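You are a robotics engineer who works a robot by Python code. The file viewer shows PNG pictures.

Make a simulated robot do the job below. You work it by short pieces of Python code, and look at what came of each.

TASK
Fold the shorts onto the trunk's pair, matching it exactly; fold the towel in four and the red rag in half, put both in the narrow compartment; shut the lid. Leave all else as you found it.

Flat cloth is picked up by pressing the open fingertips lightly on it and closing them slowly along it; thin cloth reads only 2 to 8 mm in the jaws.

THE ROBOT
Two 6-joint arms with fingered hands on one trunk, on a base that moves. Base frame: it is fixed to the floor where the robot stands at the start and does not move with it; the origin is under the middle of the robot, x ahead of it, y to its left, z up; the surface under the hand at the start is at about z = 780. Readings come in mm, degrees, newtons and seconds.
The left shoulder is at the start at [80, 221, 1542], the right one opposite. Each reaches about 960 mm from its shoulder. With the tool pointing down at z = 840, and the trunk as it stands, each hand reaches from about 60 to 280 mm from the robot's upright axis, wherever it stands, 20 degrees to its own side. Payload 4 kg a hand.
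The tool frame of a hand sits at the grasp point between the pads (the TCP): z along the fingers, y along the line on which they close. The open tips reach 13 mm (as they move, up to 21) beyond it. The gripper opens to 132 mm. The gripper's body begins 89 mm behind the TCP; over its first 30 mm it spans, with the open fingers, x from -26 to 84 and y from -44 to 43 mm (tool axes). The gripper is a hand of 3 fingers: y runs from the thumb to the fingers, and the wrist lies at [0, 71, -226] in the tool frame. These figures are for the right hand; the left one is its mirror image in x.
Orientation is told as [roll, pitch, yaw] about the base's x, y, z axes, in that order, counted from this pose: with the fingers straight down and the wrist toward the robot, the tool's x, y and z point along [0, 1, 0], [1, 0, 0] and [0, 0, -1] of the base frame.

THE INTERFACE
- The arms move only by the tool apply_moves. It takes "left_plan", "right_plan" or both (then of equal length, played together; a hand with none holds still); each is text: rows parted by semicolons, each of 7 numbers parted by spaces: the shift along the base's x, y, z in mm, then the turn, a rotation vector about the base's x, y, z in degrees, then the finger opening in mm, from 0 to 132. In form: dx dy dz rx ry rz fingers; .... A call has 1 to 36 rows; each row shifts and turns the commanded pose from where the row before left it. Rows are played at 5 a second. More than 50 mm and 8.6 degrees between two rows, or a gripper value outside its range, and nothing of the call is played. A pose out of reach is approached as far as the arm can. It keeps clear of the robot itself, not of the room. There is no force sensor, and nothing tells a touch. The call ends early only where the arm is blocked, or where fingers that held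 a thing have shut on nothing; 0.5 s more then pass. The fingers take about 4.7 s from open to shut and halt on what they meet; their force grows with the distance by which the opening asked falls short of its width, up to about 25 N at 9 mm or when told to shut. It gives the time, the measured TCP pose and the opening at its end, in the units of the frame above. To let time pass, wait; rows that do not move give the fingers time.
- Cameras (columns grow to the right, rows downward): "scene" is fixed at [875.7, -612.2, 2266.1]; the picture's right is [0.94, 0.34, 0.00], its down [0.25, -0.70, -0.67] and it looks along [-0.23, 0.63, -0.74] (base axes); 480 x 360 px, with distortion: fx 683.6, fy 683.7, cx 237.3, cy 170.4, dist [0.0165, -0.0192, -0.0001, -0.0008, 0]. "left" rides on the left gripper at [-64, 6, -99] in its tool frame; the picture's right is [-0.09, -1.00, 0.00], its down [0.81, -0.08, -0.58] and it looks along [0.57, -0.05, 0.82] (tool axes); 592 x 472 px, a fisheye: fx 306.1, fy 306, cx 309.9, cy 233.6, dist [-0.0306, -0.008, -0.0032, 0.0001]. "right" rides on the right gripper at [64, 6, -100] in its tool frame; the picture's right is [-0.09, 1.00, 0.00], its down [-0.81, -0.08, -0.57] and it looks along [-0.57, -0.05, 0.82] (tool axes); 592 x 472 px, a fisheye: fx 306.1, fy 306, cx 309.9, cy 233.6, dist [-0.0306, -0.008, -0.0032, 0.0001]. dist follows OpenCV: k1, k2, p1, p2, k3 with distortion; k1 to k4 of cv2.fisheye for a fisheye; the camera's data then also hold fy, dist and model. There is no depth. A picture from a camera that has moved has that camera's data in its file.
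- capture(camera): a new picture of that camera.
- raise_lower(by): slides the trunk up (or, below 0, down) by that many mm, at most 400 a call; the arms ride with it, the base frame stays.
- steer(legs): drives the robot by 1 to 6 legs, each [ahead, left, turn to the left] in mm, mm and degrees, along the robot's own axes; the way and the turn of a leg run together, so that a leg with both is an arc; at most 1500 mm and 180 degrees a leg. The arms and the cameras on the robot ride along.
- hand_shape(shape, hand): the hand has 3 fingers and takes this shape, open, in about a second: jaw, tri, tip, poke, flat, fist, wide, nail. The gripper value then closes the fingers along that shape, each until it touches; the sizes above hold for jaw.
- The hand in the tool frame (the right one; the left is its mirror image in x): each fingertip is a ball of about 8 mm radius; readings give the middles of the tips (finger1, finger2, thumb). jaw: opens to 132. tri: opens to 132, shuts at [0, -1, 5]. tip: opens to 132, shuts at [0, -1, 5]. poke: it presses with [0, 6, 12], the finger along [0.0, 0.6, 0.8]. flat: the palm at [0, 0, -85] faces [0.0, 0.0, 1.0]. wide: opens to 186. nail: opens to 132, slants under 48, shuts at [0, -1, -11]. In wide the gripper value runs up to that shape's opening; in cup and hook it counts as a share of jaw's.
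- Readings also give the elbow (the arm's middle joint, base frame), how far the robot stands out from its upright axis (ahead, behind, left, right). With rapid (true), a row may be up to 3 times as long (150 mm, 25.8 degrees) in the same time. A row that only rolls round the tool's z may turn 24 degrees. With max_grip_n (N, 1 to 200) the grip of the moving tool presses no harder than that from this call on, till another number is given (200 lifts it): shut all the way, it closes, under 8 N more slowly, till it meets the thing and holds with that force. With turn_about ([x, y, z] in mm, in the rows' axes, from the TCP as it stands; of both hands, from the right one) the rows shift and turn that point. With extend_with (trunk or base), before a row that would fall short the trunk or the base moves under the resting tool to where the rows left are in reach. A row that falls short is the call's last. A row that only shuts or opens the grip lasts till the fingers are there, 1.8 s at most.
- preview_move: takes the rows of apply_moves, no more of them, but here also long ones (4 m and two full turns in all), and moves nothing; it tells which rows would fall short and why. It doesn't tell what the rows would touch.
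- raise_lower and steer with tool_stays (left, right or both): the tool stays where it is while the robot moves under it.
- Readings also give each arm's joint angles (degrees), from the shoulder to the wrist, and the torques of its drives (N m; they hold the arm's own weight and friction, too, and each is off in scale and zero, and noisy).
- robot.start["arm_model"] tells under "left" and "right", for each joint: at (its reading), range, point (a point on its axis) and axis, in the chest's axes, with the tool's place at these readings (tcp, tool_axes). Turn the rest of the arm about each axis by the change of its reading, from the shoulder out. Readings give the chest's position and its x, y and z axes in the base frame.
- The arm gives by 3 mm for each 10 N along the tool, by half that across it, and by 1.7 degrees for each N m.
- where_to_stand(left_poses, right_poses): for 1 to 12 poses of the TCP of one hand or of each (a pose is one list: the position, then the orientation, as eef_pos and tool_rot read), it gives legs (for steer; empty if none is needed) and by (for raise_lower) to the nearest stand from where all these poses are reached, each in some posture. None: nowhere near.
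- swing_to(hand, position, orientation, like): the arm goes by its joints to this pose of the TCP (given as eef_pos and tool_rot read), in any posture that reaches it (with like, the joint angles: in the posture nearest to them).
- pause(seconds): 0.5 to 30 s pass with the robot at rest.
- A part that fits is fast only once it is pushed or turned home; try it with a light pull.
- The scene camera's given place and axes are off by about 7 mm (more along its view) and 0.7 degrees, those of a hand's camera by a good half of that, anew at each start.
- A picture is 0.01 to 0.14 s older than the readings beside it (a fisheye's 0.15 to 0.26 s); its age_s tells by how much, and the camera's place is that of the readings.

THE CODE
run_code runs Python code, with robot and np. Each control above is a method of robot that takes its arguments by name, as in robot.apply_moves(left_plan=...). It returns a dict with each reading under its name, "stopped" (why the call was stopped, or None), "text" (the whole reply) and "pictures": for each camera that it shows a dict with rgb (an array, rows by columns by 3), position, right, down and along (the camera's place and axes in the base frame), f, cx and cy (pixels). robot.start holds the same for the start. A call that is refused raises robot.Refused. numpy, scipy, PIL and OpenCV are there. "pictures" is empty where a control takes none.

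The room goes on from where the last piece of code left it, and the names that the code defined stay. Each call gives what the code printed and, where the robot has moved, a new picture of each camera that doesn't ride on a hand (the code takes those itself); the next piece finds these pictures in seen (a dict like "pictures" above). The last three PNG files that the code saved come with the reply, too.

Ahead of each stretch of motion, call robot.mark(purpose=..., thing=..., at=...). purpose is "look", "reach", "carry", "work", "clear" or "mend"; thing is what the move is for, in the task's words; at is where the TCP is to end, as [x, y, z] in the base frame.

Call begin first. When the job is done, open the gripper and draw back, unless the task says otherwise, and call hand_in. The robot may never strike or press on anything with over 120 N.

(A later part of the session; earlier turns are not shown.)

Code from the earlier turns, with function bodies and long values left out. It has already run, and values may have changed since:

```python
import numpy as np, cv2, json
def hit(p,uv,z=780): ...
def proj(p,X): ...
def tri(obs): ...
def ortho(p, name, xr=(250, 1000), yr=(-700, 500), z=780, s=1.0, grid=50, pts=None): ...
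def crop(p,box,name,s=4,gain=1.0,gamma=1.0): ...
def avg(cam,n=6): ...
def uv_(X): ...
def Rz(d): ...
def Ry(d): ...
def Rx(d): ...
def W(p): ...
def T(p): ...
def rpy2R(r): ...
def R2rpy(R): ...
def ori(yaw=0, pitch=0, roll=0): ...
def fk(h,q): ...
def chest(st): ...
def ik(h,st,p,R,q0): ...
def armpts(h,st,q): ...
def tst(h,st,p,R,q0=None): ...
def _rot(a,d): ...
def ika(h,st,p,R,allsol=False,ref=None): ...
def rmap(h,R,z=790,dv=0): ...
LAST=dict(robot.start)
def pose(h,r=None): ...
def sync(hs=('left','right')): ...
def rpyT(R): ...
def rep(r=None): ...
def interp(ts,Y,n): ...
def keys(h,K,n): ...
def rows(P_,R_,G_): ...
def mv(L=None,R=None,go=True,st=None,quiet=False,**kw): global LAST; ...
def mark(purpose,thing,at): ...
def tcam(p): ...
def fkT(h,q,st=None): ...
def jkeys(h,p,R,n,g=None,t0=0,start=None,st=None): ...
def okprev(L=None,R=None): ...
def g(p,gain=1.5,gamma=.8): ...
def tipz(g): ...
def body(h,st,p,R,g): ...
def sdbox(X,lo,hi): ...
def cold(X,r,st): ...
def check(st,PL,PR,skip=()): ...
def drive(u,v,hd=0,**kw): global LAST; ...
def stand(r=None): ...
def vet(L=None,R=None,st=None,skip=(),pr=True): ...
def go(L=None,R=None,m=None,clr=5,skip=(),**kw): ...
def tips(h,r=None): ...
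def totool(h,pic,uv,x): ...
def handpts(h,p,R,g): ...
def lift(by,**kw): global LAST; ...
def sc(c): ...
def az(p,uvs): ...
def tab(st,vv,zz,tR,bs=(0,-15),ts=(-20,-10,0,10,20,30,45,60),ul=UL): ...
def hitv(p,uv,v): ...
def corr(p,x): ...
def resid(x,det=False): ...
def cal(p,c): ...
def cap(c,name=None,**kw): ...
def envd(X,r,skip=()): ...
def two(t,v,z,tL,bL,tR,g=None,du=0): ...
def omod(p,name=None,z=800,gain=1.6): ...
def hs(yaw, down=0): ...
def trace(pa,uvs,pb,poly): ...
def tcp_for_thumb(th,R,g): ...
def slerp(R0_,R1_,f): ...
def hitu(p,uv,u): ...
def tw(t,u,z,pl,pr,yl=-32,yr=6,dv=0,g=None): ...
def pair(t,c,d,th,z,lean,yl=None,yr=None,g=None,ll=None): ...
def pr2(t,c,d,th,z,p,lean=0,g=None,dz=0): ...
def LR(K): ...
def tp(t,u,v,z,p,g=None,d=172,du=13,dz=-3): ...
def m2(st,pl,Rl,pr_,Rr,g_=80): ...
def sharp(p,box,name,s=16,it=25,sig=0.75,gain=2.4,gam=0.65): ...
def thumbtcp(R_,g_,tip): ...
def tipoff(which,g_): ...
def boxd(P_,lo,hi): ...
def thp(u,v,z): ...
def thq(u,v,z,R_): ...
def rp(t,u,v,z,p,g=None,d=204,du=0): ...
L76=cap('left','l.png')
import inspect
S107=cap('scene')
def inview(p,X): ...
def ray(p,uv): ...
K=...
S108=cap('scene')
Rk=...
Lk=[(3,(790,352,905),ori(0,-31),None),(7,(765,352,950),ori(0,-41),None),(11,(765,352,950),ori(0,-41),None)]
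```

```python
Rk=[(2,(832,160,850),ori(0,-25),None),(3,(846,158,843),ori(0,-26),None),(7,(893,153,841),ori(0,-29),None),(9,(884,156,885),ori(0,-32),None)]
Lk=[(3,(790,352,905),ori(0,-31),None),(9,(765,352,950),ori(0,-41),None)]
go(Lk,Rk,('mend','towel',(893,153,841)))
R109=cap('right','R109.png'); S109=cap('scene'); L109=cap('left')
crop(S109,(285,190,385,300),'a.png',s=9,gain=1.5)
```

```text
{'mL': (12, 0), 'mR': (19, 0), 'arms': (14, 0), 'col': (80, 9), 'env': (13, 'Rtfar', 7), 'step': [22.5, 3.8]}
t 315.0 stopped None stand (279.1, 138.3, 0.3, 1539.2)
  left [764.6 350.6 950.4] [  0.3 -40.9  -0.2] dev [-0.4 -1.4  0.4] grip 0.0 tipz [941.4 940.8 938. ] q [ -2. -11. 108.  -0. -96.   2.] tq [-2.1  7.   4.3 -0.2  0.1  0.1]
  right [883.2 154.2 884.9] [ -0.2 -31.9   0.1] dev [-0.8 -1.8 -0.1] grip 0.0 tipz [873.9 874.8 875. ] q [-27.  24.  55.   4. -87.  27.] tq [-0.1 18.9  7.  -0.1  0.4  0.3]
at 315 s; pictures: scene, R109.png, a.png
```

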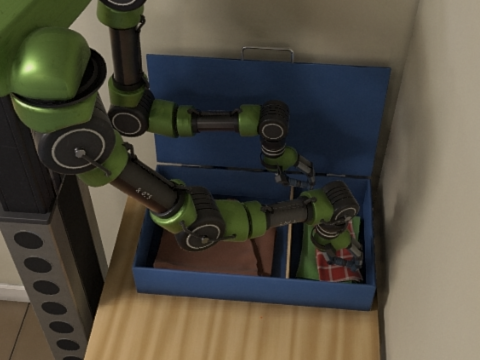

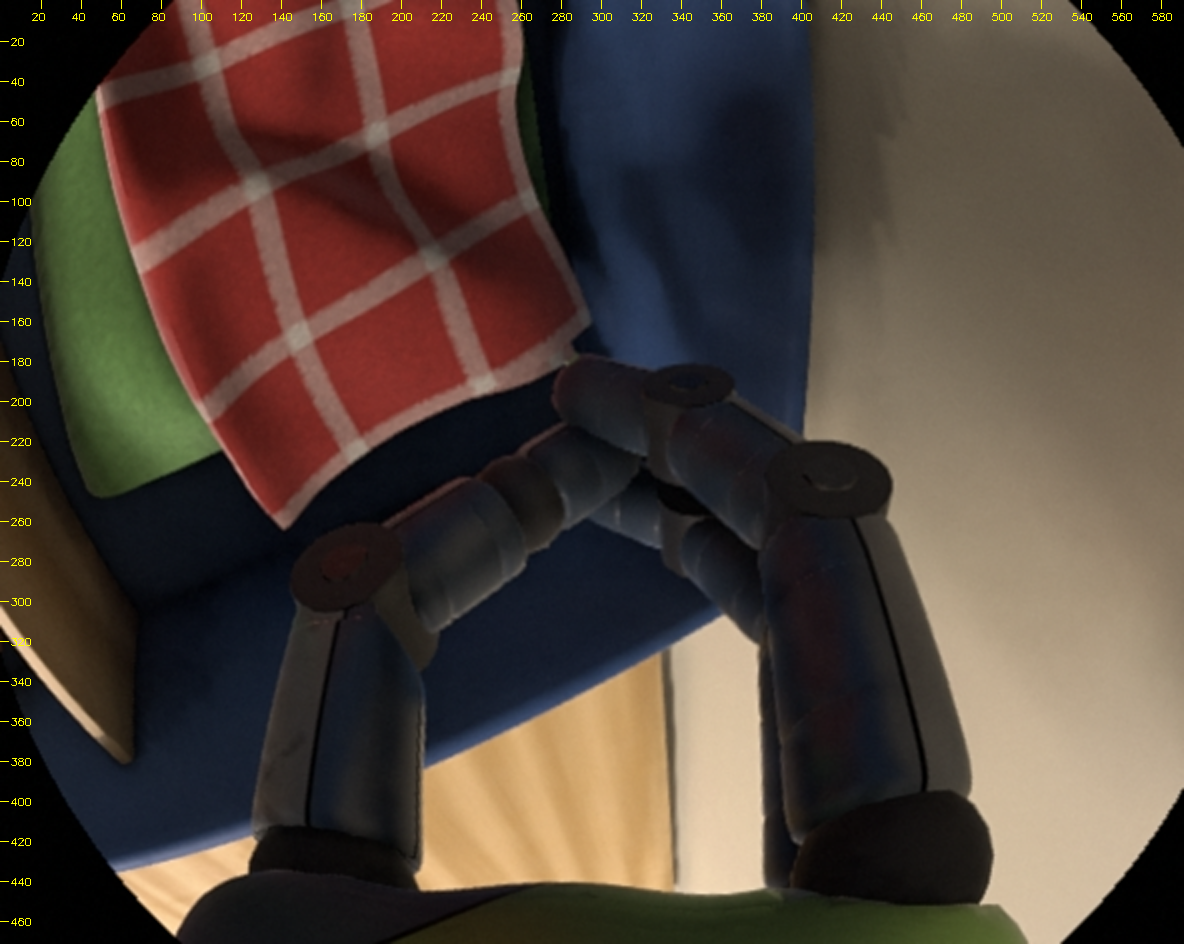

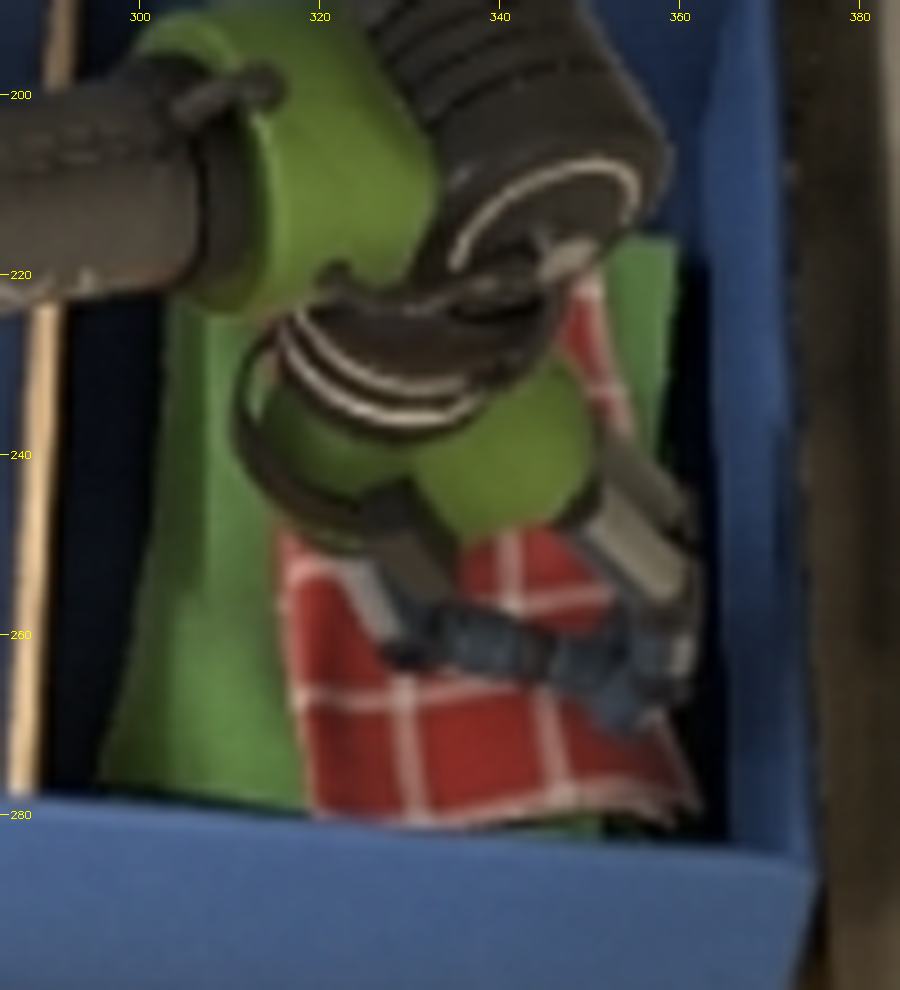

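```python
crop(S109,(312,262,372,292),'a.png',s=16,gain=2.2)
P={'Rfold':[(R109,(142,264)),(S109,(319.3,280.5))],'Ropen':[(R109,(295,160)),(S109,(362.5,279.7))],
'x1':[(R109,(240,191)),(S109,(346.5,278.5))],'x2':[(R109,(176,225)),(S109,(331,280.5))],'x3':[(R109,(149,167)),(S109,(329.7,267.3))],'f2':[(R109,(101,207)),(S109,(317.5,267))],'x4':[(R109,(188,66)),(S109,(342,256.8))]}
for k,v in P.items(): print(k,tri(v))
```

```text
Rfold (array([809.7, 134. , 834. ]), [1.9, 1.9])
Ropen (array([917. , 154.6, 821.8]), [0.1, 0.1])
x1 (array([876.8, 150.1, 828.7]), [0.7, 0.7])
x2 (array([837.7, 142.9, 825.2]), [0.1, 0.1])
x3 (array([834.2, 180.4, 828.2]), [0.2, 0.2])
f2 (array([803.7, 173.4, 835.2]), [0.8, 0.8])
x4 (array([866.6, 223.6, 817.2]), [0.7, 0.7])
at 315 s; pictures: a.png
```

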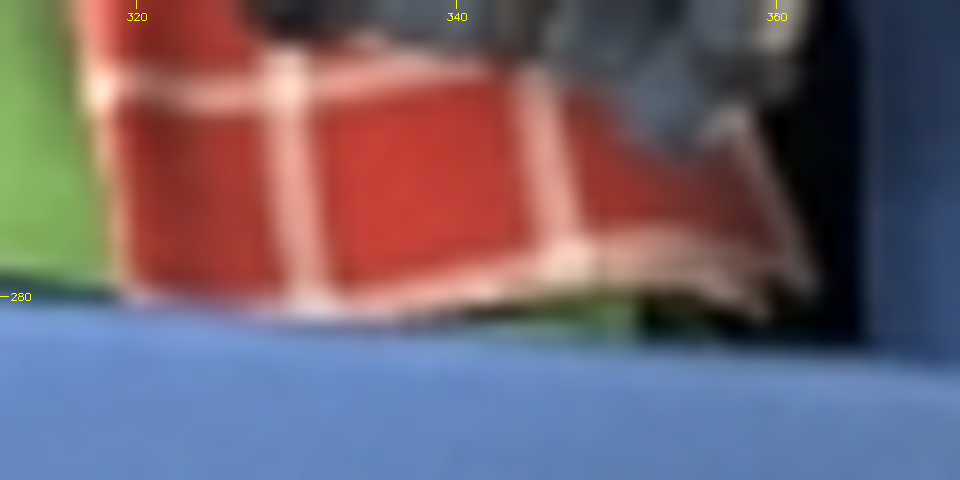

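```python
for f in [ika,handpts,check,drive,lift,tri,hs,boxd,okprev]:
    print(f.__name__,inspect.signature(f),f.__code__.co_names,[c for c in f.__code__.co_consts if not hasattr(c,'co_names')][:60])
for g in (0,6,20,30):
    r=handpts('right',np.zeros(3),np.eye(3),g)
    print(g,[ (np.round(a).tolist(),b) for a,b in r] if isinstance(r,list) else r)
print(np.round(ori(90,-84),2))
```

```text
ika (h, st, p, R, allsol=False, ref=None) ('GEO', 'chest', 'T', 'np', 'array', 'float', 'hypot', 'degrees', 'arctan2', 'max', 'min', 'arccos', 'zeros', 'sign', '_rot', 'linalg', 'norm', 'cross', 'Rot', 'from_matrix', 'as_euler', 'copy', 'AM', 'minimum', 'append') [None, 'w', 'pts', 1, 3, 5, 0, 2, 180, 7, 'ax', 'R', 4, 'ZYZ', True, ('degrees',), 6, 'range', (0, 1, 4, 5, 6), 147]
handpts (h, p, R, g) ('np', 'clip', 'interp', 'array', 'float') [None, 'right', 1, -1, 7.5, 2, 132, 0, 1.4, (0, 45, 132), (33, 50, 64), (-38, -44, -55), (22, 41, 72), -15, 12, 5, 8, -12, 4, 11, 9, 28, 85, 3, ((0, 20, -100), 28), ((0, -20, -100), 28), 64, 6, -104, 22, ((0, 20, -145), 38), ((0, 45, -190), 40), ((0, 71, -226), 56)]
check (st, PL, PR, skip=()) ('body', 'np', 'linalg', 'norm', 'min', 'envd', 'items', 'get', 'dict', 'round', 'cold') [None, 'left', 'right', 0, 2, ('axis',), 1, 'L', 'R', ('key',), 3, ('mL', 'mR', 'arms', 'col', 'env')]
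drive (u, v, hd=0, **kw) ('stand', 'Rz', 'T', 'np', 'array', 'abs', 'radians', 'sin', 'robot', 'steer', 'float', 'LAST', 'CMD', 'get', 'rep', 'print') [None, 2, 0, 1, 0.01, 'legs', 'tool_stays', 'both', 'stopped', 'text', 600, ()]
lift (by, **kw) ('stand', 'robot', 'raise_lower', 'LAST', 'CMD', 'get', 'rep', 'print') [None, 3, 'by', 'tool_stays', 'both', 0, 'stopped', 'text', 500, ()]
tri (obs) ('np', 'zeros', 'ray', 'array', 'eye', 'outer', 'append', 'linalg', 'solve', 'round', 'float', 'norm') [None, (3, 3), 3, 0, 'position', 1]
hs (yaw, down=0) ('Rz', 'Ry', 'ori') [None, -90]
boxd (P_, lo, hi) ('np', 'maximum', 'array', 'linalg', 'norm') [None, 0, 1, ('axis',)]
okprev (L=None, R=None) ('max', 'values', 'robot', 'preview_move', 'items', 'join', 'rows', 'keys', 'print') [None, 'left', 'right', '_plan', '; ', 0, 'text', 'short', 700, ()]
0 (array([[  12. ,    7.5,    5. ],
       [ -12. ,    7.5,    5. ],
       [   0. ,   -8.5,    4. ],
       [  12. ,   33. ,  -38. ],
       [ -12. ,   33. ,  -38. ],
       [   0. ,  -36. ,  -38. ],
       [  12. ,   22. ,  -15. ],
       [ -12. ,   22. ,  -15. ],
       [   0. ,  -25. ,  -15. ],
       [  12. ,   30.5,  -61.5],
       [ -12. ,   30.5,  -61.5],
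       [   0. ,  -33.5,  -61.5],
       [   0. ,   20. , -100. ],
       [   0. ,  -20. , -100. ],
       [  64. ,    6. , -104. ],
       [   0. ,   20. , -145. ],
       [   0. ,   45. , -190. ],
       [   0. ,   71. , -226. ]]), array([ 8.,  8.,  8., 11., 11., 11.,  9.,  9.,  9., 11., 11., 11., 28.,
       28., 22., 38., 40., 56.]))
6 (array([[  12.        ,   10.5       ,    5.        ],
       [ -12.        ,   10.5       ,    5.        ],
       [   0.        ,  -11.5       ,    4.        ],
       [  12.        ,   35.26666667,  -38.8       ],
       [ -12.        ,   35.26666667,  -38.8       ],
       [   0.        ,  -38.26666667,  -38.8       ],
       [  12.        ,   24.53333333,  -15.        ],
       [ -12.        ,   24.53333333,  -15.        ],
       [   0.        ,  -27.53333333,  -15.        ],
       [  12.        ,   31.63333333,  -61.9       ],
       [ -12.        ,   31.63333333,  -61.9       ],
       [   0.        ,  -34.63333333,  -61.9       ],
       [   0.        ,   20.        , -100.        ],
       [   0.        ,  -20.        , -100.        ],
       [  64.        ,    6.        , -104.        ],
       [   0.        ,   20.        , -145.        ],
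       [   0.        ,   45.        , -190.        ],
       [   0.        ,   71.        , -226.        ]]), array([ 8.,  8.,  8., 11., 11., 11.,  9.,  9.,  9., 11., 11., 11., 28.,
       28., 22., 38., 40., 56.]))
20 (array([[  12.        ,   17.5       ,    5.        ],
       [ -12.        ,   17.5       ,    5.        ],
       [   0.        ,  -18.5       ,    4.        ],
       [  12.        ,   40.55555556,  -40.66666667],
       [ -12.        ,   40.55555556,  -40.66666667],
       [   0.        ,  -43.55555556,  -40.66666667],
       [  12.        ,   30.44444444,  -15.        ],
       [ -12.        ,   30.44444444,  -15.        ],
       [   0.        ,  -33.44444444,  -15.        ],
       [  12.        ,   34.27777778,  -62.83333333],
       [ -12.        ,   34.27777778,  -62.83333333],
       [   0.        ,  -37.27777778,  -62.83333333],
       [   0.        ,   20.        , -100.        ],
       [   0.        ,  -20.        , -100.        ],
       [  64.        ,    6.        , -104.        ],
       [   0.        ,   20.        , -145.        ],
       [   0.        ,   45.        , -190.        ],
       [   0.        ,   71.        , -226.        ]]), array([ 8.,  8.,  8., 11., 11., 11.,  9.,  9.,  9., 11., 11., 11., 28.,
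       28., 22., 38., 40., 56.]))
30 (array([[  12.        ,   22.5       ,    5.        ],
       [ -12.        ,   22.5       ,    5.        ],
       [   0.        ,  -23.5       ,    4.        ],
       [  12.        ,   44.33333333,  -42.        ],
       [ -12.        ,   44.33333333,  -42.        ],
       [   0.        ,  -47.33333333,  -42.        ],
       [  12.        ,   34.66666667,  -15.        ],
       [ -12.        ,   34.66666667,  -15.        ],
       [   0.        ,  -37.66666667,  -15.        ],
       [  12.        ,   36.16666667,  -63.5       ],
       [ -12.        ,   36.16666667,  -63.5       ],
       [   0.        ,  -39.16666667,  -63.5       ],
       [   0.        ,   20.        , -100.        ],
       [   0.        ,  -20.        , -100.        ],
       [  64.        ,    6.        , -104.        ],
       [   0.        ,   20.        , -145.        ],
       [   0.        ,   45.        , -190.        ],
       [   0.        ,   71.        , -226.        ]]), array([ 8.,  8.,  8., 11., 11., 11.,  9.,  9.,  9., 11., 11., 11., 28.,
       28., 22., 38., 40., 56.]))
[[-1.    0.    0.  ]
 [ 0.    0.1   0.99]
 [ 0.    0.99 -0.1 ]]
at 315 s; pictures: none, as the robot has not moved
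```

```python
print(LAST['text'][:2500] if isinstance(LAST,dict) and 'text' in LAST else LAST)
for j in robot.start['arm_model']['right']['joints'] if 'joints' in robot.start['arm_model']['right'] else robot.start['arm_model']['right'].items(): print(j)
```

```text
time: 315.0
left_eef_pos: [647.8, 536.5, 950.4]
left_tool_rot: [0.3, -40.9, 14.8]
left_grip_width: 0.0
left_shape: jaw
left_fingertips: [[-12.2, 4.8, 5.4], [12.9, 3.0, 4.8], [0.1, -4.6, 1.9]]
left_joint angles: [-2.1, -10.9, 0.0, 107.9, -0.3, -96.1, 1.7]
left_joint torques: [-2.12, 7.04, 0.21, 4.28, -0.19, 0.07, 0.1]
left_elbow: [220.0, 431.0, 1164.0]
right_eef_pos: [813.2, 377.5, 884.9]
right_tool_rot: [-0.2, -31.9, 15.1]
right_grip_width: 0.0
right_shape: jaw
right_fingertips: [[12.0, 1.0, 4.1], [-11.7, 2.7, 4.2], [0.1, -2.8, 0.5]]
right_joint angles: [-26.9, 24.4, 0.0, 55.3, 3.5, -86.9, 26.9]
right_joint torques: [-0.08, 18.94, 0.25, 7.03, -0.11, 0.38, 0.33]
right_elbow: [509.0, 140.0, 1214.0]
left joints allow a turn about the tool's z of: [170.0, -170.0]
right joints allow a turn about the tool's z of: [130.0, -200.0]
trunk travel left (down, up): [-792.0, 48.0]
robot x, y, heading: [233.8, 205.8, 15.3]
stands out: [630.0, 290.0, 300.0, 320.0]
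chest position: [236.3, 206.7, 1539.2]
chest axes: [[0.9645, 0.2639, -0.0021], [-0.2639, 0.9646, -0.0007], [0.0018, 0.0012, 1.0]]
('at', [-28.57, 45.28, 0.0, 35.7, 19.93, -115.8, 31.73])
('range', [[-107.0, 107.0], [-66.0, 124.0], [0.0, 0.0], [2.0, 147.0], [-164.0, 164.0], [-115.0, 115.0], [-172.0, 172.0]])
('point', [[74.2, -222.3, 103.8], [74.6, -222.2, 0.2], [145.0, -183.9, -78.7], [332.8, -81.8, -235.7], [422.7, -32.9, -289.9], [624.6, 77.0, -325.6], [579.9, 77.1, -379.5]])
('axis', [[0.0035, 0.0009, -1.0], [0.4783, -0.8782, 0.0009], [0.0, 0.0, 0.0], [0.4783, -0.8782, 0.0009], [0.8679, 0.4725, -0.1533], [0.4039, -0.8509, -0.336], [-0.6381, 0.0011, -0.7699]])
('slides', [False, False, False, False, False, False, False])
('tcp', [555.2, 77.2, -551.6])
('tool_axes', [[0.0013, 1.0, 0.0004], [1.0, -0.0013, 0.0061], [0.0061, 0.0004, -1.0]])
at 315 s; pictures: none, as the robot has not moved
```

```python
HV,HZ,HR,HU=441.,894.,385.,642.5
def bar(th,u=None): return np.array([HU if u is None else u,HV-HR*np.cos(np.radians(th)),HZ+HR*np.sin(np.radians(th))])
def lidpose(th,al,yaw=90,u=None,dz=2):
    R=ori(yaw,-(90-al)); return bar(th,u)-R@np.array([0,-0.5,dz]),R
st=stand()
r=ika('right',st,*lidpose(95.8,6)); print(r)
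print(ika('right',st,*pose('right')))
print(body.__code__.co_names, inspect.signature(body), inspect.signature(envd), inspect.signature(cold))
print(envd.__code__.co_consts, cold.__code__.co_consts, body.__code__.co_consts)
```

```text
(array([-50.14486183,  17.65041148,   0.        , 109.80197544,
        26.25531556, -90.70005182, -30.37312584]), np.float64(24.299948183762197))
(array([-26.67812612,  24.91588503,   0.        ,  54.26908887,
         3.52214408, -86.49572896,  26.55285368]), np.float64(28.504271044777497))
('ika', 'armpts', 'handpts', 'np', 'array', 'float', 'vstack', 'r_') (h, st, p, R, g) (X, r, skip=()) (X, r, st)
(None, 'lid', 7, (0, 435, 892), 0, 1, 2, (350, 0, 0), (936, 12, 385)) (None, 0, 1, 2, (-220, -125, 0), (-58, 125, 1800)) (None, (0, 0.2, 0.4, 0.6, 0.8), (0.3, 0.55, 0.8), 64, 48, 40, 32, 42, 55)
at 315 s; pictures: none, as the robot has not moved
```

```python
import itertools
def lidscan(st,al0=6,al1=6):
    ms=[];cs=[];es=[];qs=[]
    for th in (95.8,80,60,45,30,15,0):
        al=al1+(al0-al1)*th/95.8
        p,R=lidpose(th,al)
        r=ika('right',st,p,R)
        if r is None or r[0] is None: return None
        ms.append(r[1]); qs.append(r[0])
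    return np.round(ms), np.round(qs)
out=[]
for u,v,hd,ch in itertools.product((60,120,180,240,279),(-250,-150,-50,50,138),(0,15,30,45),(1400,1470,1539)):
    try: r=lidscan((u,v,hd,ch))
    except Exception as e: r=None
    if r is not None: out.append((r[0].min(),u,v,hd,ch,r[0].tolist()))
out.sort(reverse=True)
for o in out[:15]: print(o)
print()
for o in [o for o in out if o[3]==0][:15]: print(o)
print(lidscan(stand()))
```

```text
(np.float64(38.0), 279, -250, 30, 1539, [63.0, 43.0, 38.0, 39.0, 42.0, 54.0, 61.0])
(np.float64(38.0), 240, -250, 30, 1539, [58.0, 44.0, 38.0, 41.0, 45.0, 57.0, 65.0])
(np.float64(36.0), 279, -150, 0, 1539, [41.0, 42.0, 36.0, 38.0, 45.0, 55.0, 67.0])
(np.float64(34.0), 279, -150, 15, 1539, [51.0, 38.0, 34.0, 35.0, 39.0, 52.0, 59.0])
(np.float64(34.0), 180, -250, 45, 1539, [53.0, 39.0, 34.0, 38.0, 42.0, 55.0, 63.0])
(np.float64(34.0), 120, -250, 45, 1539, [59.0, 40.0, 34.0, 36.0, 43.0, 52.0, 64.0])
(np.float64(33.0), 240, -150, 15, 1539, [53.0, 38.0, 33.0, 37.0, 43.0, 54.0, 64.0])
(np.float64(33.0), 180, -150, 15, 1539, [59.0, 40.0, 33.0, 36.0, 42.0, 51.0, 63.0])
(np.float64(32.0), 240, -250, 45, 1539, [51.0, 38.0, 34.0, 32.0, 36.0, 49.0, 56.0])
(np.float64(31.0), 60, -150, 30, 1539, [57.0, 38.0, 31.0, 32.0, 37.0, 45.0, 59.0])
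(np.float64(30.0), 180, -150, 30, 1539, [47.0, 34.0, 30.0, 34.0, 40.0, 49.0, 60.0])
(np.float64(30.0), 120, -150, 30, 1539, [50.0, 36.0, 30.0, 32.0, 38.0, 46.0, 58.0])
(np.float64(29.0), 279, -250, 45, 1539, [50.0, 37.0, 35.0, 29.0, 33.0, 46.0, 52.0])
(np.float64(29.0), 240, -150, 30, 1539, [44.0, 33.0, 31.0, 29.0, 35.0, 48.0, 55.0])
(np.float64(29.0), 120, -50, 0, 1539, [55.0, 37.0, 29.0, 30.0, 34.0, 43.0, 59.0])

(np.float64(36.0), 279, -150, 0, 1539, [41.0, 42.0, 36.0, 38.0, 45.0, 55.0, 67.0])
(np.float64(29.0), 120, -50, 0, 1539, [55.0, 37.0, 29.0, 30.0, 34.0, 43.0, 59.0])
(np.float64(28.0), 279, -50, 0, 1539, [42.0, 32.0, 28.0, 32.0, 38.0, 45.0, 56.0])
(np.float64(28.0), 240, -50, 0, 1539, [44.0, 32.0, 28.0, 30.0, 36.0, 44.0, 55.0])
(np.float64(28.0), 180, -50, 0, 1539, [48.0, 34.0, 28.0, 29.0, 34.0, 42.0, 55.0])
(np.float64(27.0), 240, -150, 0, 1470, [44.0, 35.0, 27.0, 28.0, 35.0, 44.0, 56.0])
(np.float64(26.0), 279, -150, 0, 1470, [41.0, 34.0, 26.0, 28.0, 36.0, 46.0, 58.0])
(np.float64(22.0), 120, -50, 0, 1470, [46.0, 29.0, 22.0, 22.0, 26.0, 34.0, 46.0])
(np.float64(21.0), 279, 50, 0, 1539, [32.0, 24.0, 21.0, 23.0, 27.0, 33.0, 43.0])
(np.float64(21.0), 120, 50, 0, 1539, [37.0, 26.0, 21.0, 21.0, 25.0, 33.0, 49.0])
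(np.float64(20.0), 240, 50, 0, 1539, [32.0, 24.0, 20.0, 22.0, 25.0, 32.0, 43.0])
(np.float64(20.0), 180, 50, 0, 1539, [34.0, 25.0, 20.0, 21.0, 25.0, 32.0, 44.0])
(np.float64(20.0), 180, -50, 0, 1470, [40.0, 26.0, 20.0, 21.0, 26.0, 34.0, 45.0])
(np.float64(19.0), 240, -50, 0, 1470, [36.0, 24.0, 19.0, 21.0, 27.0, 35.0, 46.0])
(np.float64(19.0), 240, -150, 0, 1400, [44.0, 28.0, 19.0, 19.0, 25.0, 35.0, 47.0])
(array([24., 17., 14., 13., 15., 21., 32.]), array([[ -50.,   18.,    0.,  110.,   26.,  -91.,  -30.],
       [ -40.,    7.,    0.,  124.,   33.,  -98.,  -36.],
       [ -21.,   -6.,    0.,  130.,   41., -101.,  -52.],
       [  -6.,  -13.,    0.,  125.,   45., -102.,  -70.],
       [   6.,  -15.,    0.,  114.,   45., -100.,  -88.],
       [  14.,  -13.,    0.,   96.,   43.,  -94., -104.],
       [  16.,   -6.,    0.,   72.,   42.,  -83., -118.]]))
at 315 s; pictures: none, as the robot has not moved
```

```python
b=body('right',stand(),*pose('right'),0); print(type(b),len(b),[np.shape(x) for x in b])
def liddist(X,r,th):
    a=np.radians(th); e=np.array([0,-np.cos(a),np.sin(a)]); n=np.array([0,np.sin(a),np.cos(a)])
    Y=X-np.array([0,HV,HZ]); Z=np.c_[Y[:,0],Y@e,Y@n]
    return (boxd(Z,(350,0,-5),(938,350,5))-r)
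print(check((120,50,0,1539),(np.array([260,290,900]),ori(0,-30),30),lidpose(95.8,6)+(20,),('lid',)))
```

```text
<class 'tuple'> 4 [(26, 3), (26,), (7,), ()]
{'mL': 11, 'mR': 37, 'arms': 173, 'col': -60, 'env': ('Rwalll', -3)}
at 315 s; pictures: none, as the robot has not moved
```

```python
def rightscan(st,al0=6,al1=6):
    m=99;c=999;l=999;XX=[]
    for th in (95.8,80,60,45,30,15,0):
        al=al1+(al0-al1)*th/95.8
        X,r,q,mg=body('right',st,*lidpose(th,al),6)
        m=min(m,mg); c=min(c,np.min(cold(X,r,st))); 
        far=np.linalg.norm(X-bar(th),axis=1)>70
        l=min(l,liddist(X[far],r[far],th).min()); XX.append((X,r))
    return round(m),round(c),round(l),XX
def leftscan(st,XX):
    res=[]
    for du,dv,z,pi,yw in itertools.product((120,160,200,240,280,320),(180,240,300),(860,920,980,1050),(-10,-30,-50,-70),(0,)):
        p=np.array([st[0]+du,st[1]+dv,z],float);R=ori(yw,pi)
        try: X,r,q,mg=body('left',st,p,R,30)
        except Exception: continue
        c=np.min(cold(X,r,st)); l=min(liddist(X,r,th).min() for th in range(0,97,8))
        e=min(v for v in envd(X,r,()).values()) if isinstance(envd(X,r,()),dict) else envd(X,r,())
        a=min((np.linalg.norm(X[:,None]-Y[None],axis=2)-r[:,None]-s[None]).min() for Y,s in XX)
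        res.append((round(min(2*mg,c,l,e,a)),du,dv,z,pi,round(mg),round(c),round(l),round(e),round(a)))
    res.sort(reverse=True); return res[:3]
for st in [(120,50,0,1539),(60,50,0,1539),(120,-50,0,1539),(60,-50,0,1539),(200,-150,0,1539),(279,-150,0,1539),(279,-250,0,1539),(180,-150,15,1539),(120,-50,15,1539),(20,100,0,1539)]:
    m,c,l,XX=rightscan(st); print(st,m,c,l,leftscan(st,XX))
```

```text
(120, 50, 0, 1539) 21 136 48 [(24, 120, 180, 860, -10, 17, 96, 24, 42, 192), (20, 120, 300, 980, -30, 10, 93, 78, 84, 29), (20, 120, 300, 920, -30, 10, 93, 78, 84, 38)]
(60, 50, 0, 1539) -27 152 48 [(40, 200, 180, 860, -30, 23, 97, 58, 40, 230), (35, 120, 180, 860, -10, 17, 96, 84, 42, 228), (31, 200, 180, 920, -30, 19, 97, 58, 31, 201)]
(120, -50, 0, 1539) 29 137 48 [(37, 160, 180, 860, -30, 18, 119, 38, 39, 213), (29, 160, 180, 920, -30, 14, 119, 39, 38, 182), (26, 120, 180, 860, -10, 17, 96, 26, 66, 191)]
(60, -50, 0, 1539) -34 151 48 [(45, 200, 180, 860, -30, 23, 97, 58, 57, 230), (38, 200, 180, 920, -30, 19, 97, 59, 70, 199), (37, 160, 180, 860, -30, 18, 119, 98, 54, 248)]
(200, -150, 0, 1539) -28 125 48 [(44, 240, 180, 920, -30, 23, 86, 44, 55, 103), (40, 320, 180, 920, -50, 27, 86, 40, 54, 51), (40, 280, 180, 920, -50, 21, 95, 40, 54, 77)]
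(279, -150, 0, 1539) 36 112 48 [(43, 240, 180, 920, -30, 23, 86, 44, 55, 43), (38, 200, 180, 920, -30, 19, 97, 44, 55, 70), (36, 240, 180, 860, -30, 28, 87, 36, 41, 37)]
(279, -250, 0, 1539) -83 118 48 [(45, 200, 180, 860, -30, 23, 97, 134, 56, 49), (38, 200, 180, 920, -30, 19, 97, 143, 116, 50), (37, 160, 180, 860, -30, 18, 119, 100, 56, 88)]
(180, -150, 15, 1539) 33 122 48 [(46, 320, 180, 980, -70, 27, 108, 46, 77, 56), (45, 320, 180, 980, -50, 23, 100, 54, 87, 52), (44, 280, 180, 980, -70, 22, 122, 46, 77, 89)]
(120, -50, 15, 1539) 26 128 48 [(43, 120, 180, 860, -30, 21, 118, 78, 64, 224), (39, 160, 240, 920, -30, 21, 73, 39, 54, 206), (39, 160, 180, 920, -30, 23, 116, 39, 54, 174)]
(20, 100, 0, 1539) -55 162 48 [(35, 240, 180, 860, -30, 28, 87, 58, 35, 242), (30, 280, 300, 980, -70, 20, 31, 30, 34, 161), (30, 280, 300, 920, -70, 24, 34, 30, 34, 173)]
at 315 s; pictures: none, as the robot has not moved
```

```python
st=(100,-60,0,1539.2)
ref=np.array([-26.9,24.4,0,55.3,3.5,-86.9,26.9])
for th in (95.8,80,60,45,30,15,0):
    q,mg=ika('right',st,*lidpose(th,6),ref=ref); ref=q; print(th,np.round(q),round(mg))
m,c,l,XX=rightscan(st); print(m,c,l,leftscan(st,XX))
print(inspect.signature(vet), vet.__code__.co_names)
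for z,pi,du in [(930,-35,180),(930,-40,180),(930,-40,200),(950,-45,190),(900,-30,180)]:
    X,r,q,mg=body('left',st,np.array([100+du,125,z]),ori(0,pi),30)
    print(z,pi,du,np.round(q),round(mg),round(np.min(cold(X,r,st))),round(min(liddist(X,r,th).min() for th in range(0,97,8))),envd(X,r,()))
```

```text
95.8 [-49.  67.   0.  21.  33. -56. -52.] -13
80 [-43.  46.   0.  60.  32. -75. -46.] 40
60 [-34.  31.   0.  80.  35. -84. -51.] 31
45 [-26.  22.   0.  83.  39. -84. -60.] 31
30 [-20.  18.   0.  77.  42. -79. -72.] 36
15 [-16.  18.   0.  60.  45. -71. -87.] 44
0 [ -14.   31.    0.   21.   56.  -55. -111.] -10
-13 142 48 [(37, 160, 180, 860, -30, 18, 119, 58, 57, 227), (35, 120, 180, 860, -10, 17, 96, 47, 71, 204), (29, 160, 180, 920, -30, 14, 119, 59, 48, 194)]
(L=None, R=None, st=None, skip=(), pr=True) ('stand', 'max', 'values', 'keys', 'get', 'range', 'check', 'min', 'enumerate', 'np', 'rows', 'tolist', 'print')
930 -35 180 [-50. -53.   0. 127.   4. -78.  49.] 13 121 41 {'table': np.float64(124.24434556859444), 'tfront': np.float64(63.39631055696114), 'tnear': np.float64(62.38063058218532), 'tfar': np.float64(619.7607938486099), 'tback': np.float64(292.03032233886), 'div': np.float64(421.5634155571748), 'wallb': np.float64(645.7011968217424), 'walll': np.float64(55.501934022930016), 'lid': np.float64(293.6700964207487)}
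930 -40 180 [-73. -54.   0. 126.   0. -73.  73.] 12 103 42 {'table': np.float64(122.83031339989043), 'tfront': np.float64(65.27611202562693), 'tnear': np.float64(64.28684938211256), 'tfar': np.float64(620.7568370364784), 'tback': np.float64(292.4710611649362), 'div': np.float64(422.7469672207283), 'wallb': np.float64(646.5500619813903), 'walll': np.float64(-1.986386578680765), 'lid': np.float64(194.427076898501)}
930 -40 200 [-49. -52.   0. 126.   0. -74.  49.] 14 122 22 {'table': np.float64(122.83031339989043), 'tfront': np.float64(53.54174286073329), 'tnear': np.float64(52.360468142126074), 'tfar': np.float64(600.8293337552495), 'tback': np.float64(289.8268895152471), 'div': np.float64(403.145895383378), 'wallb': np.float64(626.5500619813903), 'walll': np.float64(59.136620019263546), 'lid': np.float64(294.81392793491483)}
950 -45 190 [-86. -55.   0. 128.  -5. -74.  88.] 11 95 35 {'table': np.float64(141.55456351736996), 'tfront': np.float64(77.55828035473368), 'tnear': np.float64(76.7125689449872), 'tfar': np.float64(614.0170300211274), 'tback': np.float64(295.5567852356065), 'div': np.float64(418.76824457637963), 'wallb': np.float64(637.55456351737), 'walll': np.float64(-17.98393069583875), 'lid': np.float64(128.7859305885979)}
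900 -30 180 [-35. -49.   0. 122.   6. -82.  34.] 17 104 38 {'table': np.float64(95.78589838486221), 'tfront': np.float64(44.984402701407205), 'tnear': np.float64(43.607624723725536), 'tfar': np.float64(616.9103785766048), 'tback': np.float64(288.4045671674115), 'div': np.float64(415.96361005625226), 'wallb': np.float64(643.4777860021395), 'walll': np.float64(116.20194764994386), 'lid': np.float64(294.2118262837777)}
at 315 s; pictures: none, as the robot has not moved
```

```python
ST=(150,-100,25,1539.2)
Rk=[(2,(868,156,930),ori(0,-39),None),(7,(810,150,1050),ori(14,-60),22)]
Lk=[(7,(510,358,935),ori(0,-37),30)]
vet(Lk,Rk)
s0=stand()
def ride(p,R,a,b):
    Rr=Rz(b[2]-a[2]); return Rr@(np.array(p,float)-np.array([a[0],a[1],0]))+np.array([b[0],b[1],0]),Rr@R
for f in (0,.25,.5,.75,1):
    s=tuple(np.array(s0)*(1-f)+np.array(ST)*f)
    pl,Rl=ride(Lk[-1][1],Lk[-1][2],s0,s); pr_,Rr_=ride(Rk[-1][1],Rk[-1][2],s0,s)
    print(f,np.round(pl),np.round(pr_),check(s,(pl,Rl,30),(pr_,Rr_,22)))
ref=None
for th in (95.8,80,60,45,30,15,0):
    q,mg=ika('right',ST,*lidpose(th,6)); print(th,np.round(q),round(mg),check(ST,(pl,Rl,30),lidpose(th,6)+(6,),('lid',)))
X,r,q,mg=body('left',ST,pl,Rl,30); print(np.round(q),min(liddist(X,r,th).min() for th in range(0,97,4)))
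print(rightscan(ST)[:3])
```

```text
{'mL': (18, 7), 'mR': (24, 3), 'arms': (104, 0), 'col': (36, 3), 'env': (26, 'Rtfar', 0), 'step': [54.4, 6.7]}
0 [510. 358. 935.] [ 810.  150. 1050.] {'mL': 18, 'mR': 27, 'arms': 228, 'col': 38, 'env': ('Llid', 53)}
0.25 [453. 322. 935.] [ 773.  147. 1050.] {'mL': 18, 'mR': 27, 'arms': 228, 'col': 38, 'env': ('Ltnear', 50)}
0.5 [393. 283. 935.] [ 731.  144. 1050.] {'mL': 18, 'mR': 27, 'arms': 228, 'col': 38, 'env': ('Ltnear', 27)}
0.75 [331. 241. 935.] [ 682.  139. 1050.] {'mL': 18, 'mR': 27, 'arms': 228, 'col': 38, 'env': ('Ltnear', 37)}
1 [268. 196. 935.] [ 627.  132. 1050.] {'mL': 18, 'mR': 27, 'arms': 228, 'col': 38, 'env': ('Ltnear', 73)}
95.8 [-33.  43.   0.  66.  23. -72. -32.] 43 {'mL': 18, 'mR': 43, 'arms': 235, 'col': 38, 'env': ('Rwalll', -2)}
80 [-27.  30.   0.  90.  25. -83. -32.] 32 {'mL': 18, 'mR': 32, 'arms': 248, 'col': 38, 'env': ('Ltnear', 73)}
60 [-17.  14.   0. 106.  31. -87. -40.] 28 {'mL': 18, 'mR': 28, 'arms': 286, 'col': 38, 'env': ('Ltnear', 73)}
45 [ -8.   4.   0. 109.  36. -85. -51.] 30 {'mL': 18, 'mR': 30, 'arms': 310, 'col': 38, 'env': ('Ltnear', 73)}
30 [ -0.  -3.   0. 102.  40. -80. -65.] 35 {'mL': 18, 'mR': 35, 'arms': 320, 'col': 38, 'env': ('Ltnear', 73)}
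15 [  5.  -4.   0.  88.  43. -72. -80.] 43 {'mL': 18, 'mR': 43, 'arms': 324, 'col': 38, 'env': ('Ltnear', 73)}
0 [  7.   2.   0.  64.  49. -61. -96.] 54 {'mL': 18, 'mR': 54, 'arms': 324, 'col': 38, 'env': ('Rtfront', 27)}
[ -1. -48.   0. 127.   0. -82.   1.] 49.95742862392643
(28, 113, 48)
at 315 s; pictures: none, as the robot has not moved
```

```python
Rk=[(2,(868,156,930),ori(0,-39),None),(8,(810,150,1050),ori(14,-60),22)]
Lk=[(8,(510,358,938),ori(0,-37),30)]
go(Lk,Rk,('clear','red rag',(810,150,1050)))
R110=cap('right','R110.png')
```

```text
{'mL': (18, 8), 'mR': (24, 3), 'arms': (104, 0), 'col': (36, 4), 'env': (26, 'Rtfar', 0), 'step': [46.9, 5.7]}
t 317.7 stopped None stand (279.1, 138.3, 0.3, 1539.2)
  left [508.9 356.3 939.3] [  0.3 -37.1  -0.3] dev [-1.1 -1.7  1.3] grip 30.4 tipz [941.2 940.8 913.4] q [ -3. -49. 128.  -0. -82.   3.] tq [-2.  -6.   3.5 -0.3 -0.   0.1]
  right [ 807.8  148.1 1050.7] [  0.1 -60.1  13.9] dev [-2.2 -1.9  0.7] grip 21.4 tipz [1056.7 1056.3 1022.8] q [-33.  -4. 111.  -6. -88.  18.] tq [ 0.2 11.3  7.4 -0.2  0.9  0.3]
at 318 s; pictures: scene, R110.png
```

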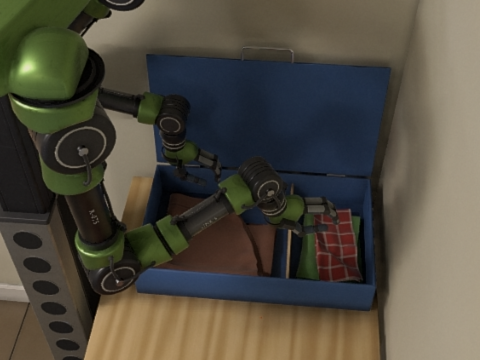

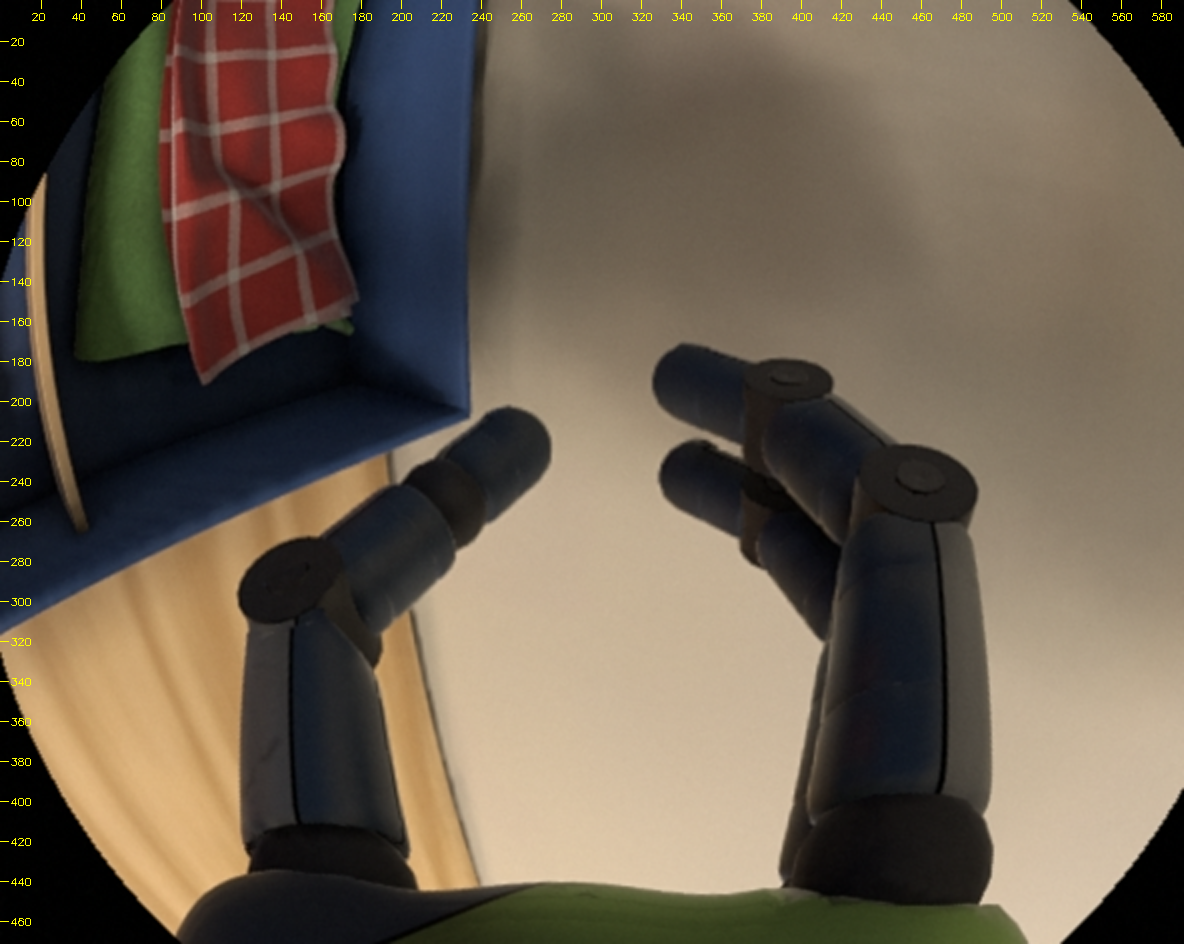

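```python
S110=cap('scene'); L110=cap('left','L110.png')
crop(S110,(285,190,385,300),'a.png',s=9,gain=1.4)
crop(R110,(20,0,220,200),'b.png',s=5,gain=1.5)
```

```text
at 318 s; pictures: L110.png, a.png, b.png
```

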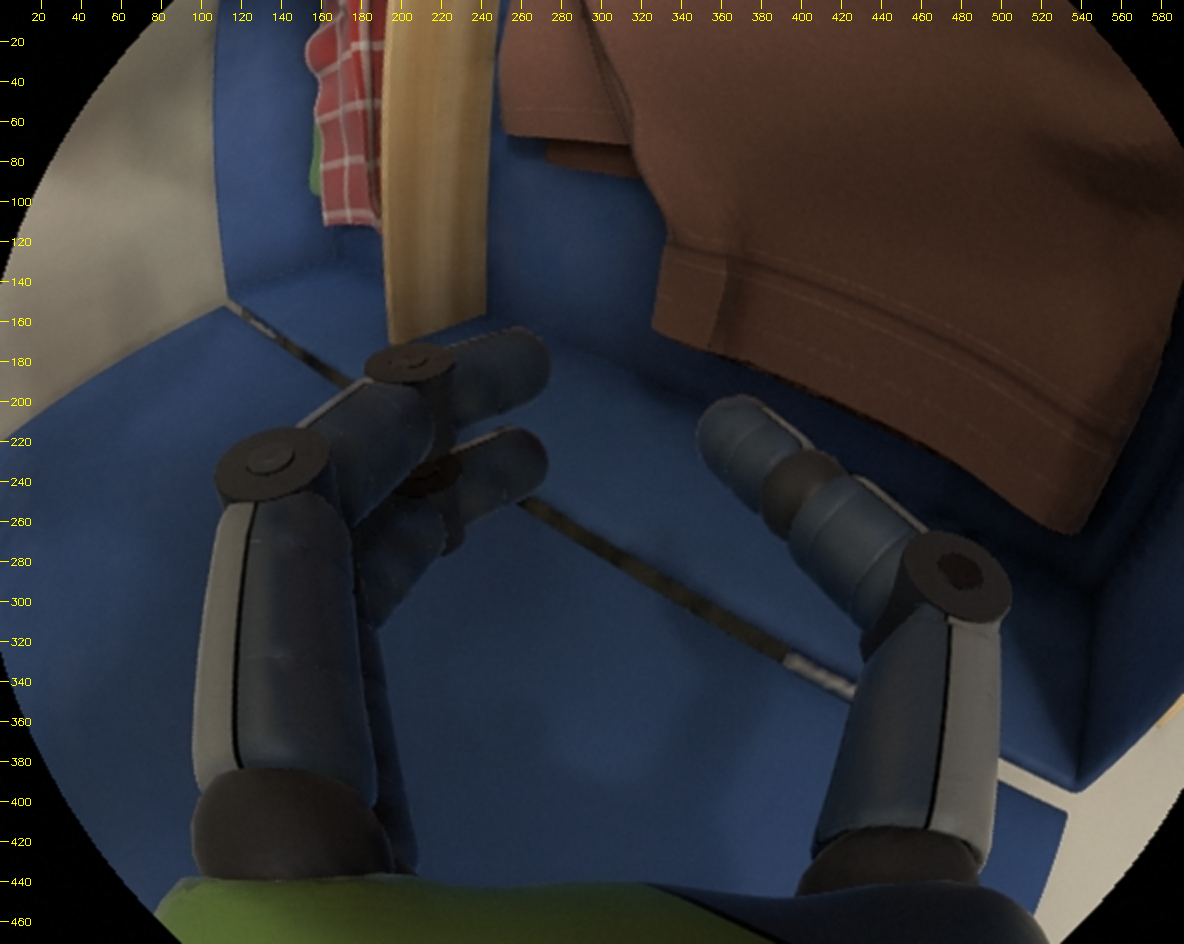

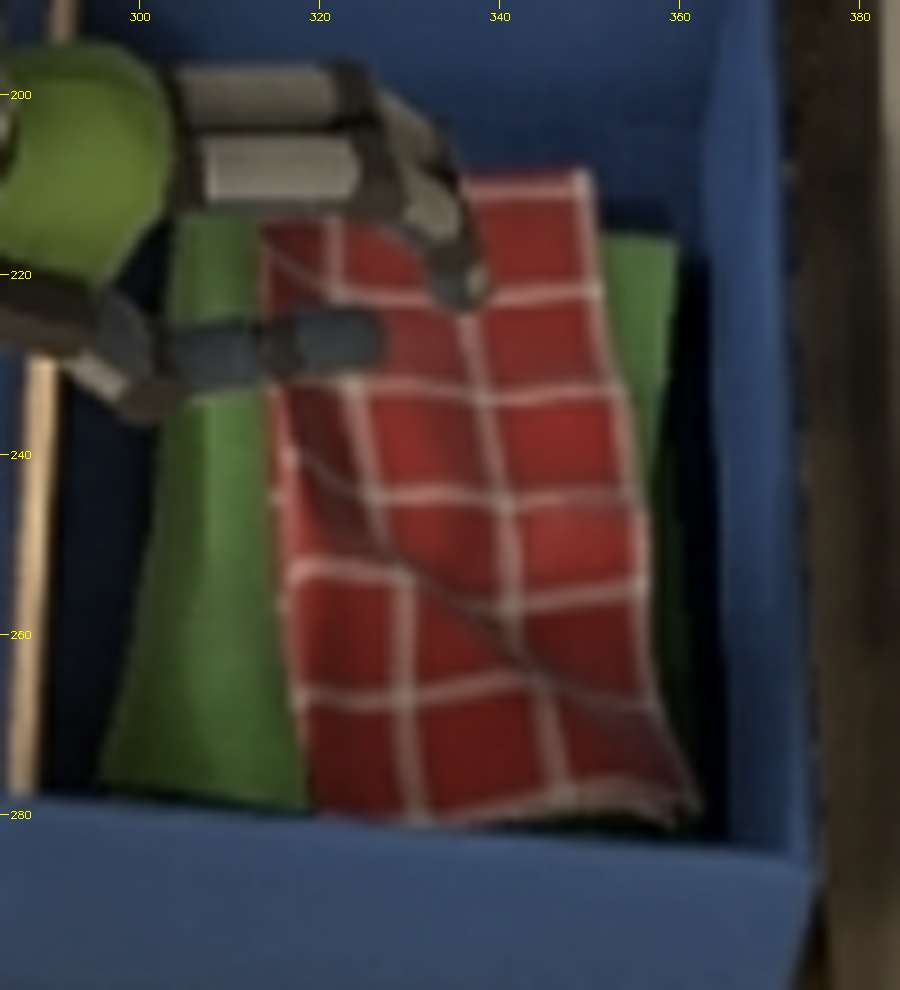

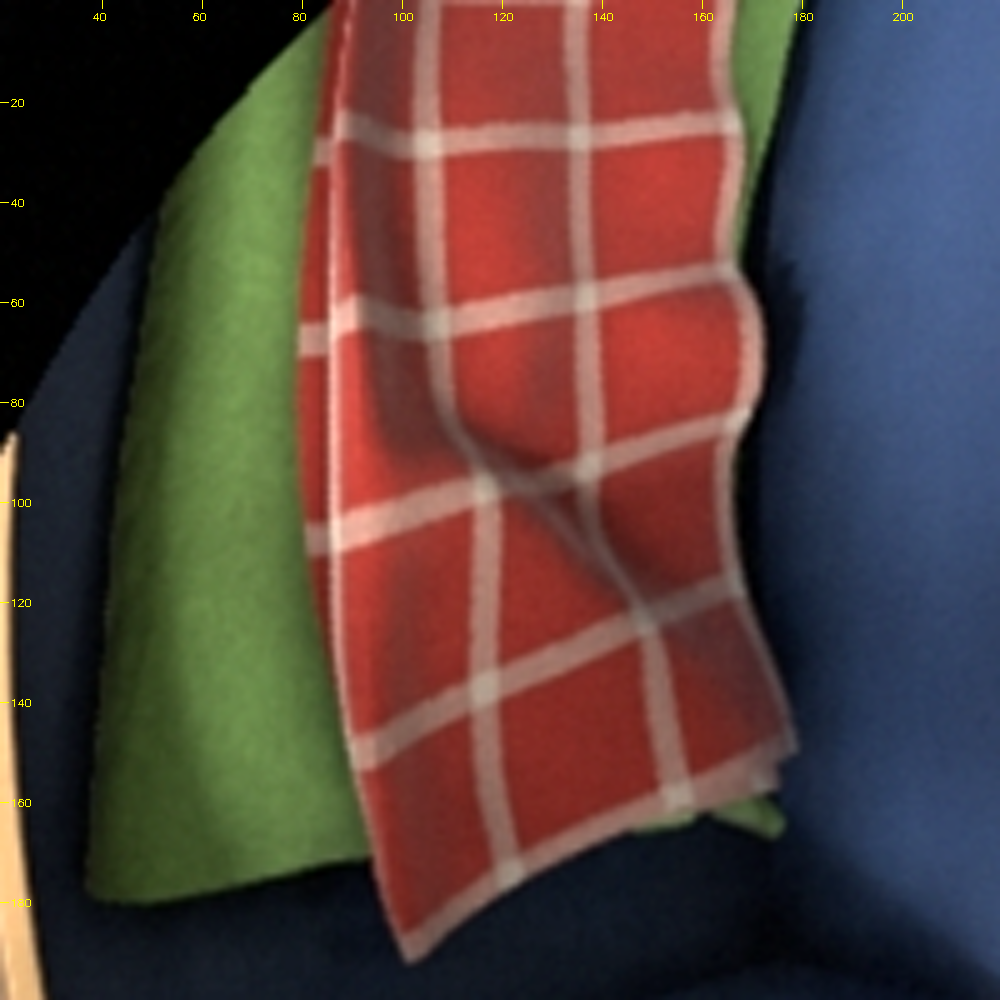

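```python
P={'r6f':[(R110,(101.5,192)),(S110,(319.3,280.5))],'r6a':[(R110,(122,174)),(S110,(331,280.5))],'r6b':[(R110,(155,159)),(S110,(346.8,278.3))],'r6o':[(R110,(178.5,149)),(S110,(362.5,279.7))],
'r5f':[(R110,(91,150)),(S110,(317.5,267))],'r5a':[(R110,(116,137.5)),(S110,(329.7,267.3))],'r5b':[(R110,(149,123)),(S110,(344.8,265.3))],'r5o':[(R110,(167,117)),(S110,(357,268.3))],
'r4f':[(R110,(86.5,106)),(S110,(317,253))],'r4a':[(R110,(116.5,97)),(S110,(329.7,253.8))],'r4b':[(R110,(137,93.5)),(S110,(341.5,256.8))],'r4o':[(R110,(166.5,84)),(S110,(356,255))],
'r3f':[(R110,(86.5,63)),(S110,(316.5,240.3))],'r3a':[(R110,(106.5,65)),(S110,(325.5,244.7))],'r3b':[(R110,(136.5,59)),(S110,(340.3,245))],'r3o':[(R110,(165.5,53.5)),(S110,(355,244.5))],
'r2a':[(R110,(105,28)),(S110,(323.5,232.3))],'r2b':[(R110,(135,26.5)),(S110,(338.3,233.8))],'r2o':[(R110,(165.5,24)),(S110,(353,233))]}
for k,v in P.items(): print(k,tri(v))
```

```text
r6f (array([807.8, 133.5, 835.5]), [0.1, 0.1])
r6a (array([837.7, 142.9, 825.2]), [0.1, 0.1])
r6b (array([876.9, 150.4, 829.2]), [0.2, 0.2])
r6o (array([916.6, 155.1, 820. ]), [0.8, 0.8])
r5f (array([802.7, 174.2, 834.2]), [0.4, 0.4])
r5a (array([833.8, 180.5, 827.5]), [0.7, 0.7])
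r5b (array([872.4, 189.3, 828.8]), [0.2, 0.2])
r5o (array([905.2, 193.3, 814. ]), [0.2, 0.2])
r4f (array([800. , 215.3, 836.6]), [1.2, 1.2])
r4a (array([833.8, 220. , 831.1]), [0.5, 0.5])
r4b (array([865.2, 223.1, 816.8]), [1.0, 1.0])
r4o (array([902.9, 231.7, 817.4]), [0.8, 0.8])
r3f (array([798.4, 255.9, 836.2]), [1.2, 1.2])
r3a (array([824.1, 254.4, 823.1]), [0.0, 0.0])
r3b (array([863. , 261.3, 816.4]), [0.7, 0.7])
r3o (array([902.1, 268.7, 813.3]), [0.5, 0.5])
r2a (array([818.5, 295. , 822.4]), [0.4, 0.4])
r2b (array([858.7, 300.2, 813.5]), [0.5, 0.5])
r2o (array([897.7, 305.4, 814.8]), [0.4, 0.4])
at 318 s; pictures: none, as the robot has not moved
```

```python
mark('reach','lid',(627,132,1050))
drive(150,-100,25); sync()
print(stand(),pose('right')[0],pose('left')[0])
S111=cap('scene')
crop(S111,(130,30,410,320),'a.png',s=4,gain=1.4)
```

```text
t 320.2 stopped None stand (150.1, -99.7, 25.0, 1539.2)
  left [268.  192.8 939.1] [  0.4 -37.2  24.3] dev [-0.  -3.6  1.1] grip 30.4 tipz [941.  940.6 913.1] q [ -3. -49. 128.  -0. -82.   3.] tq [-2.8 -5.8  3.6 -0.1  0.1  0.2]
  right [ 626.3  127.2 1051.1] [  0.2 -60.2  38.4] dev [-1.3 -5.5  1.1] grip 21.4 tipz [1057.1 1056.7 1023.2] q [-33.  -4. 111.  -6. -88.  18.] tq [ 0.4 11.   7.6 -0.2  0.9  0.3]
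(150.1, -99.7, 25.0, 1539.2) [ 626.27300049  127.24436669 1051.1       ] [268.03264562 192.79746077 939.1       ]
at 320 s; pictures: scene, a.png
```

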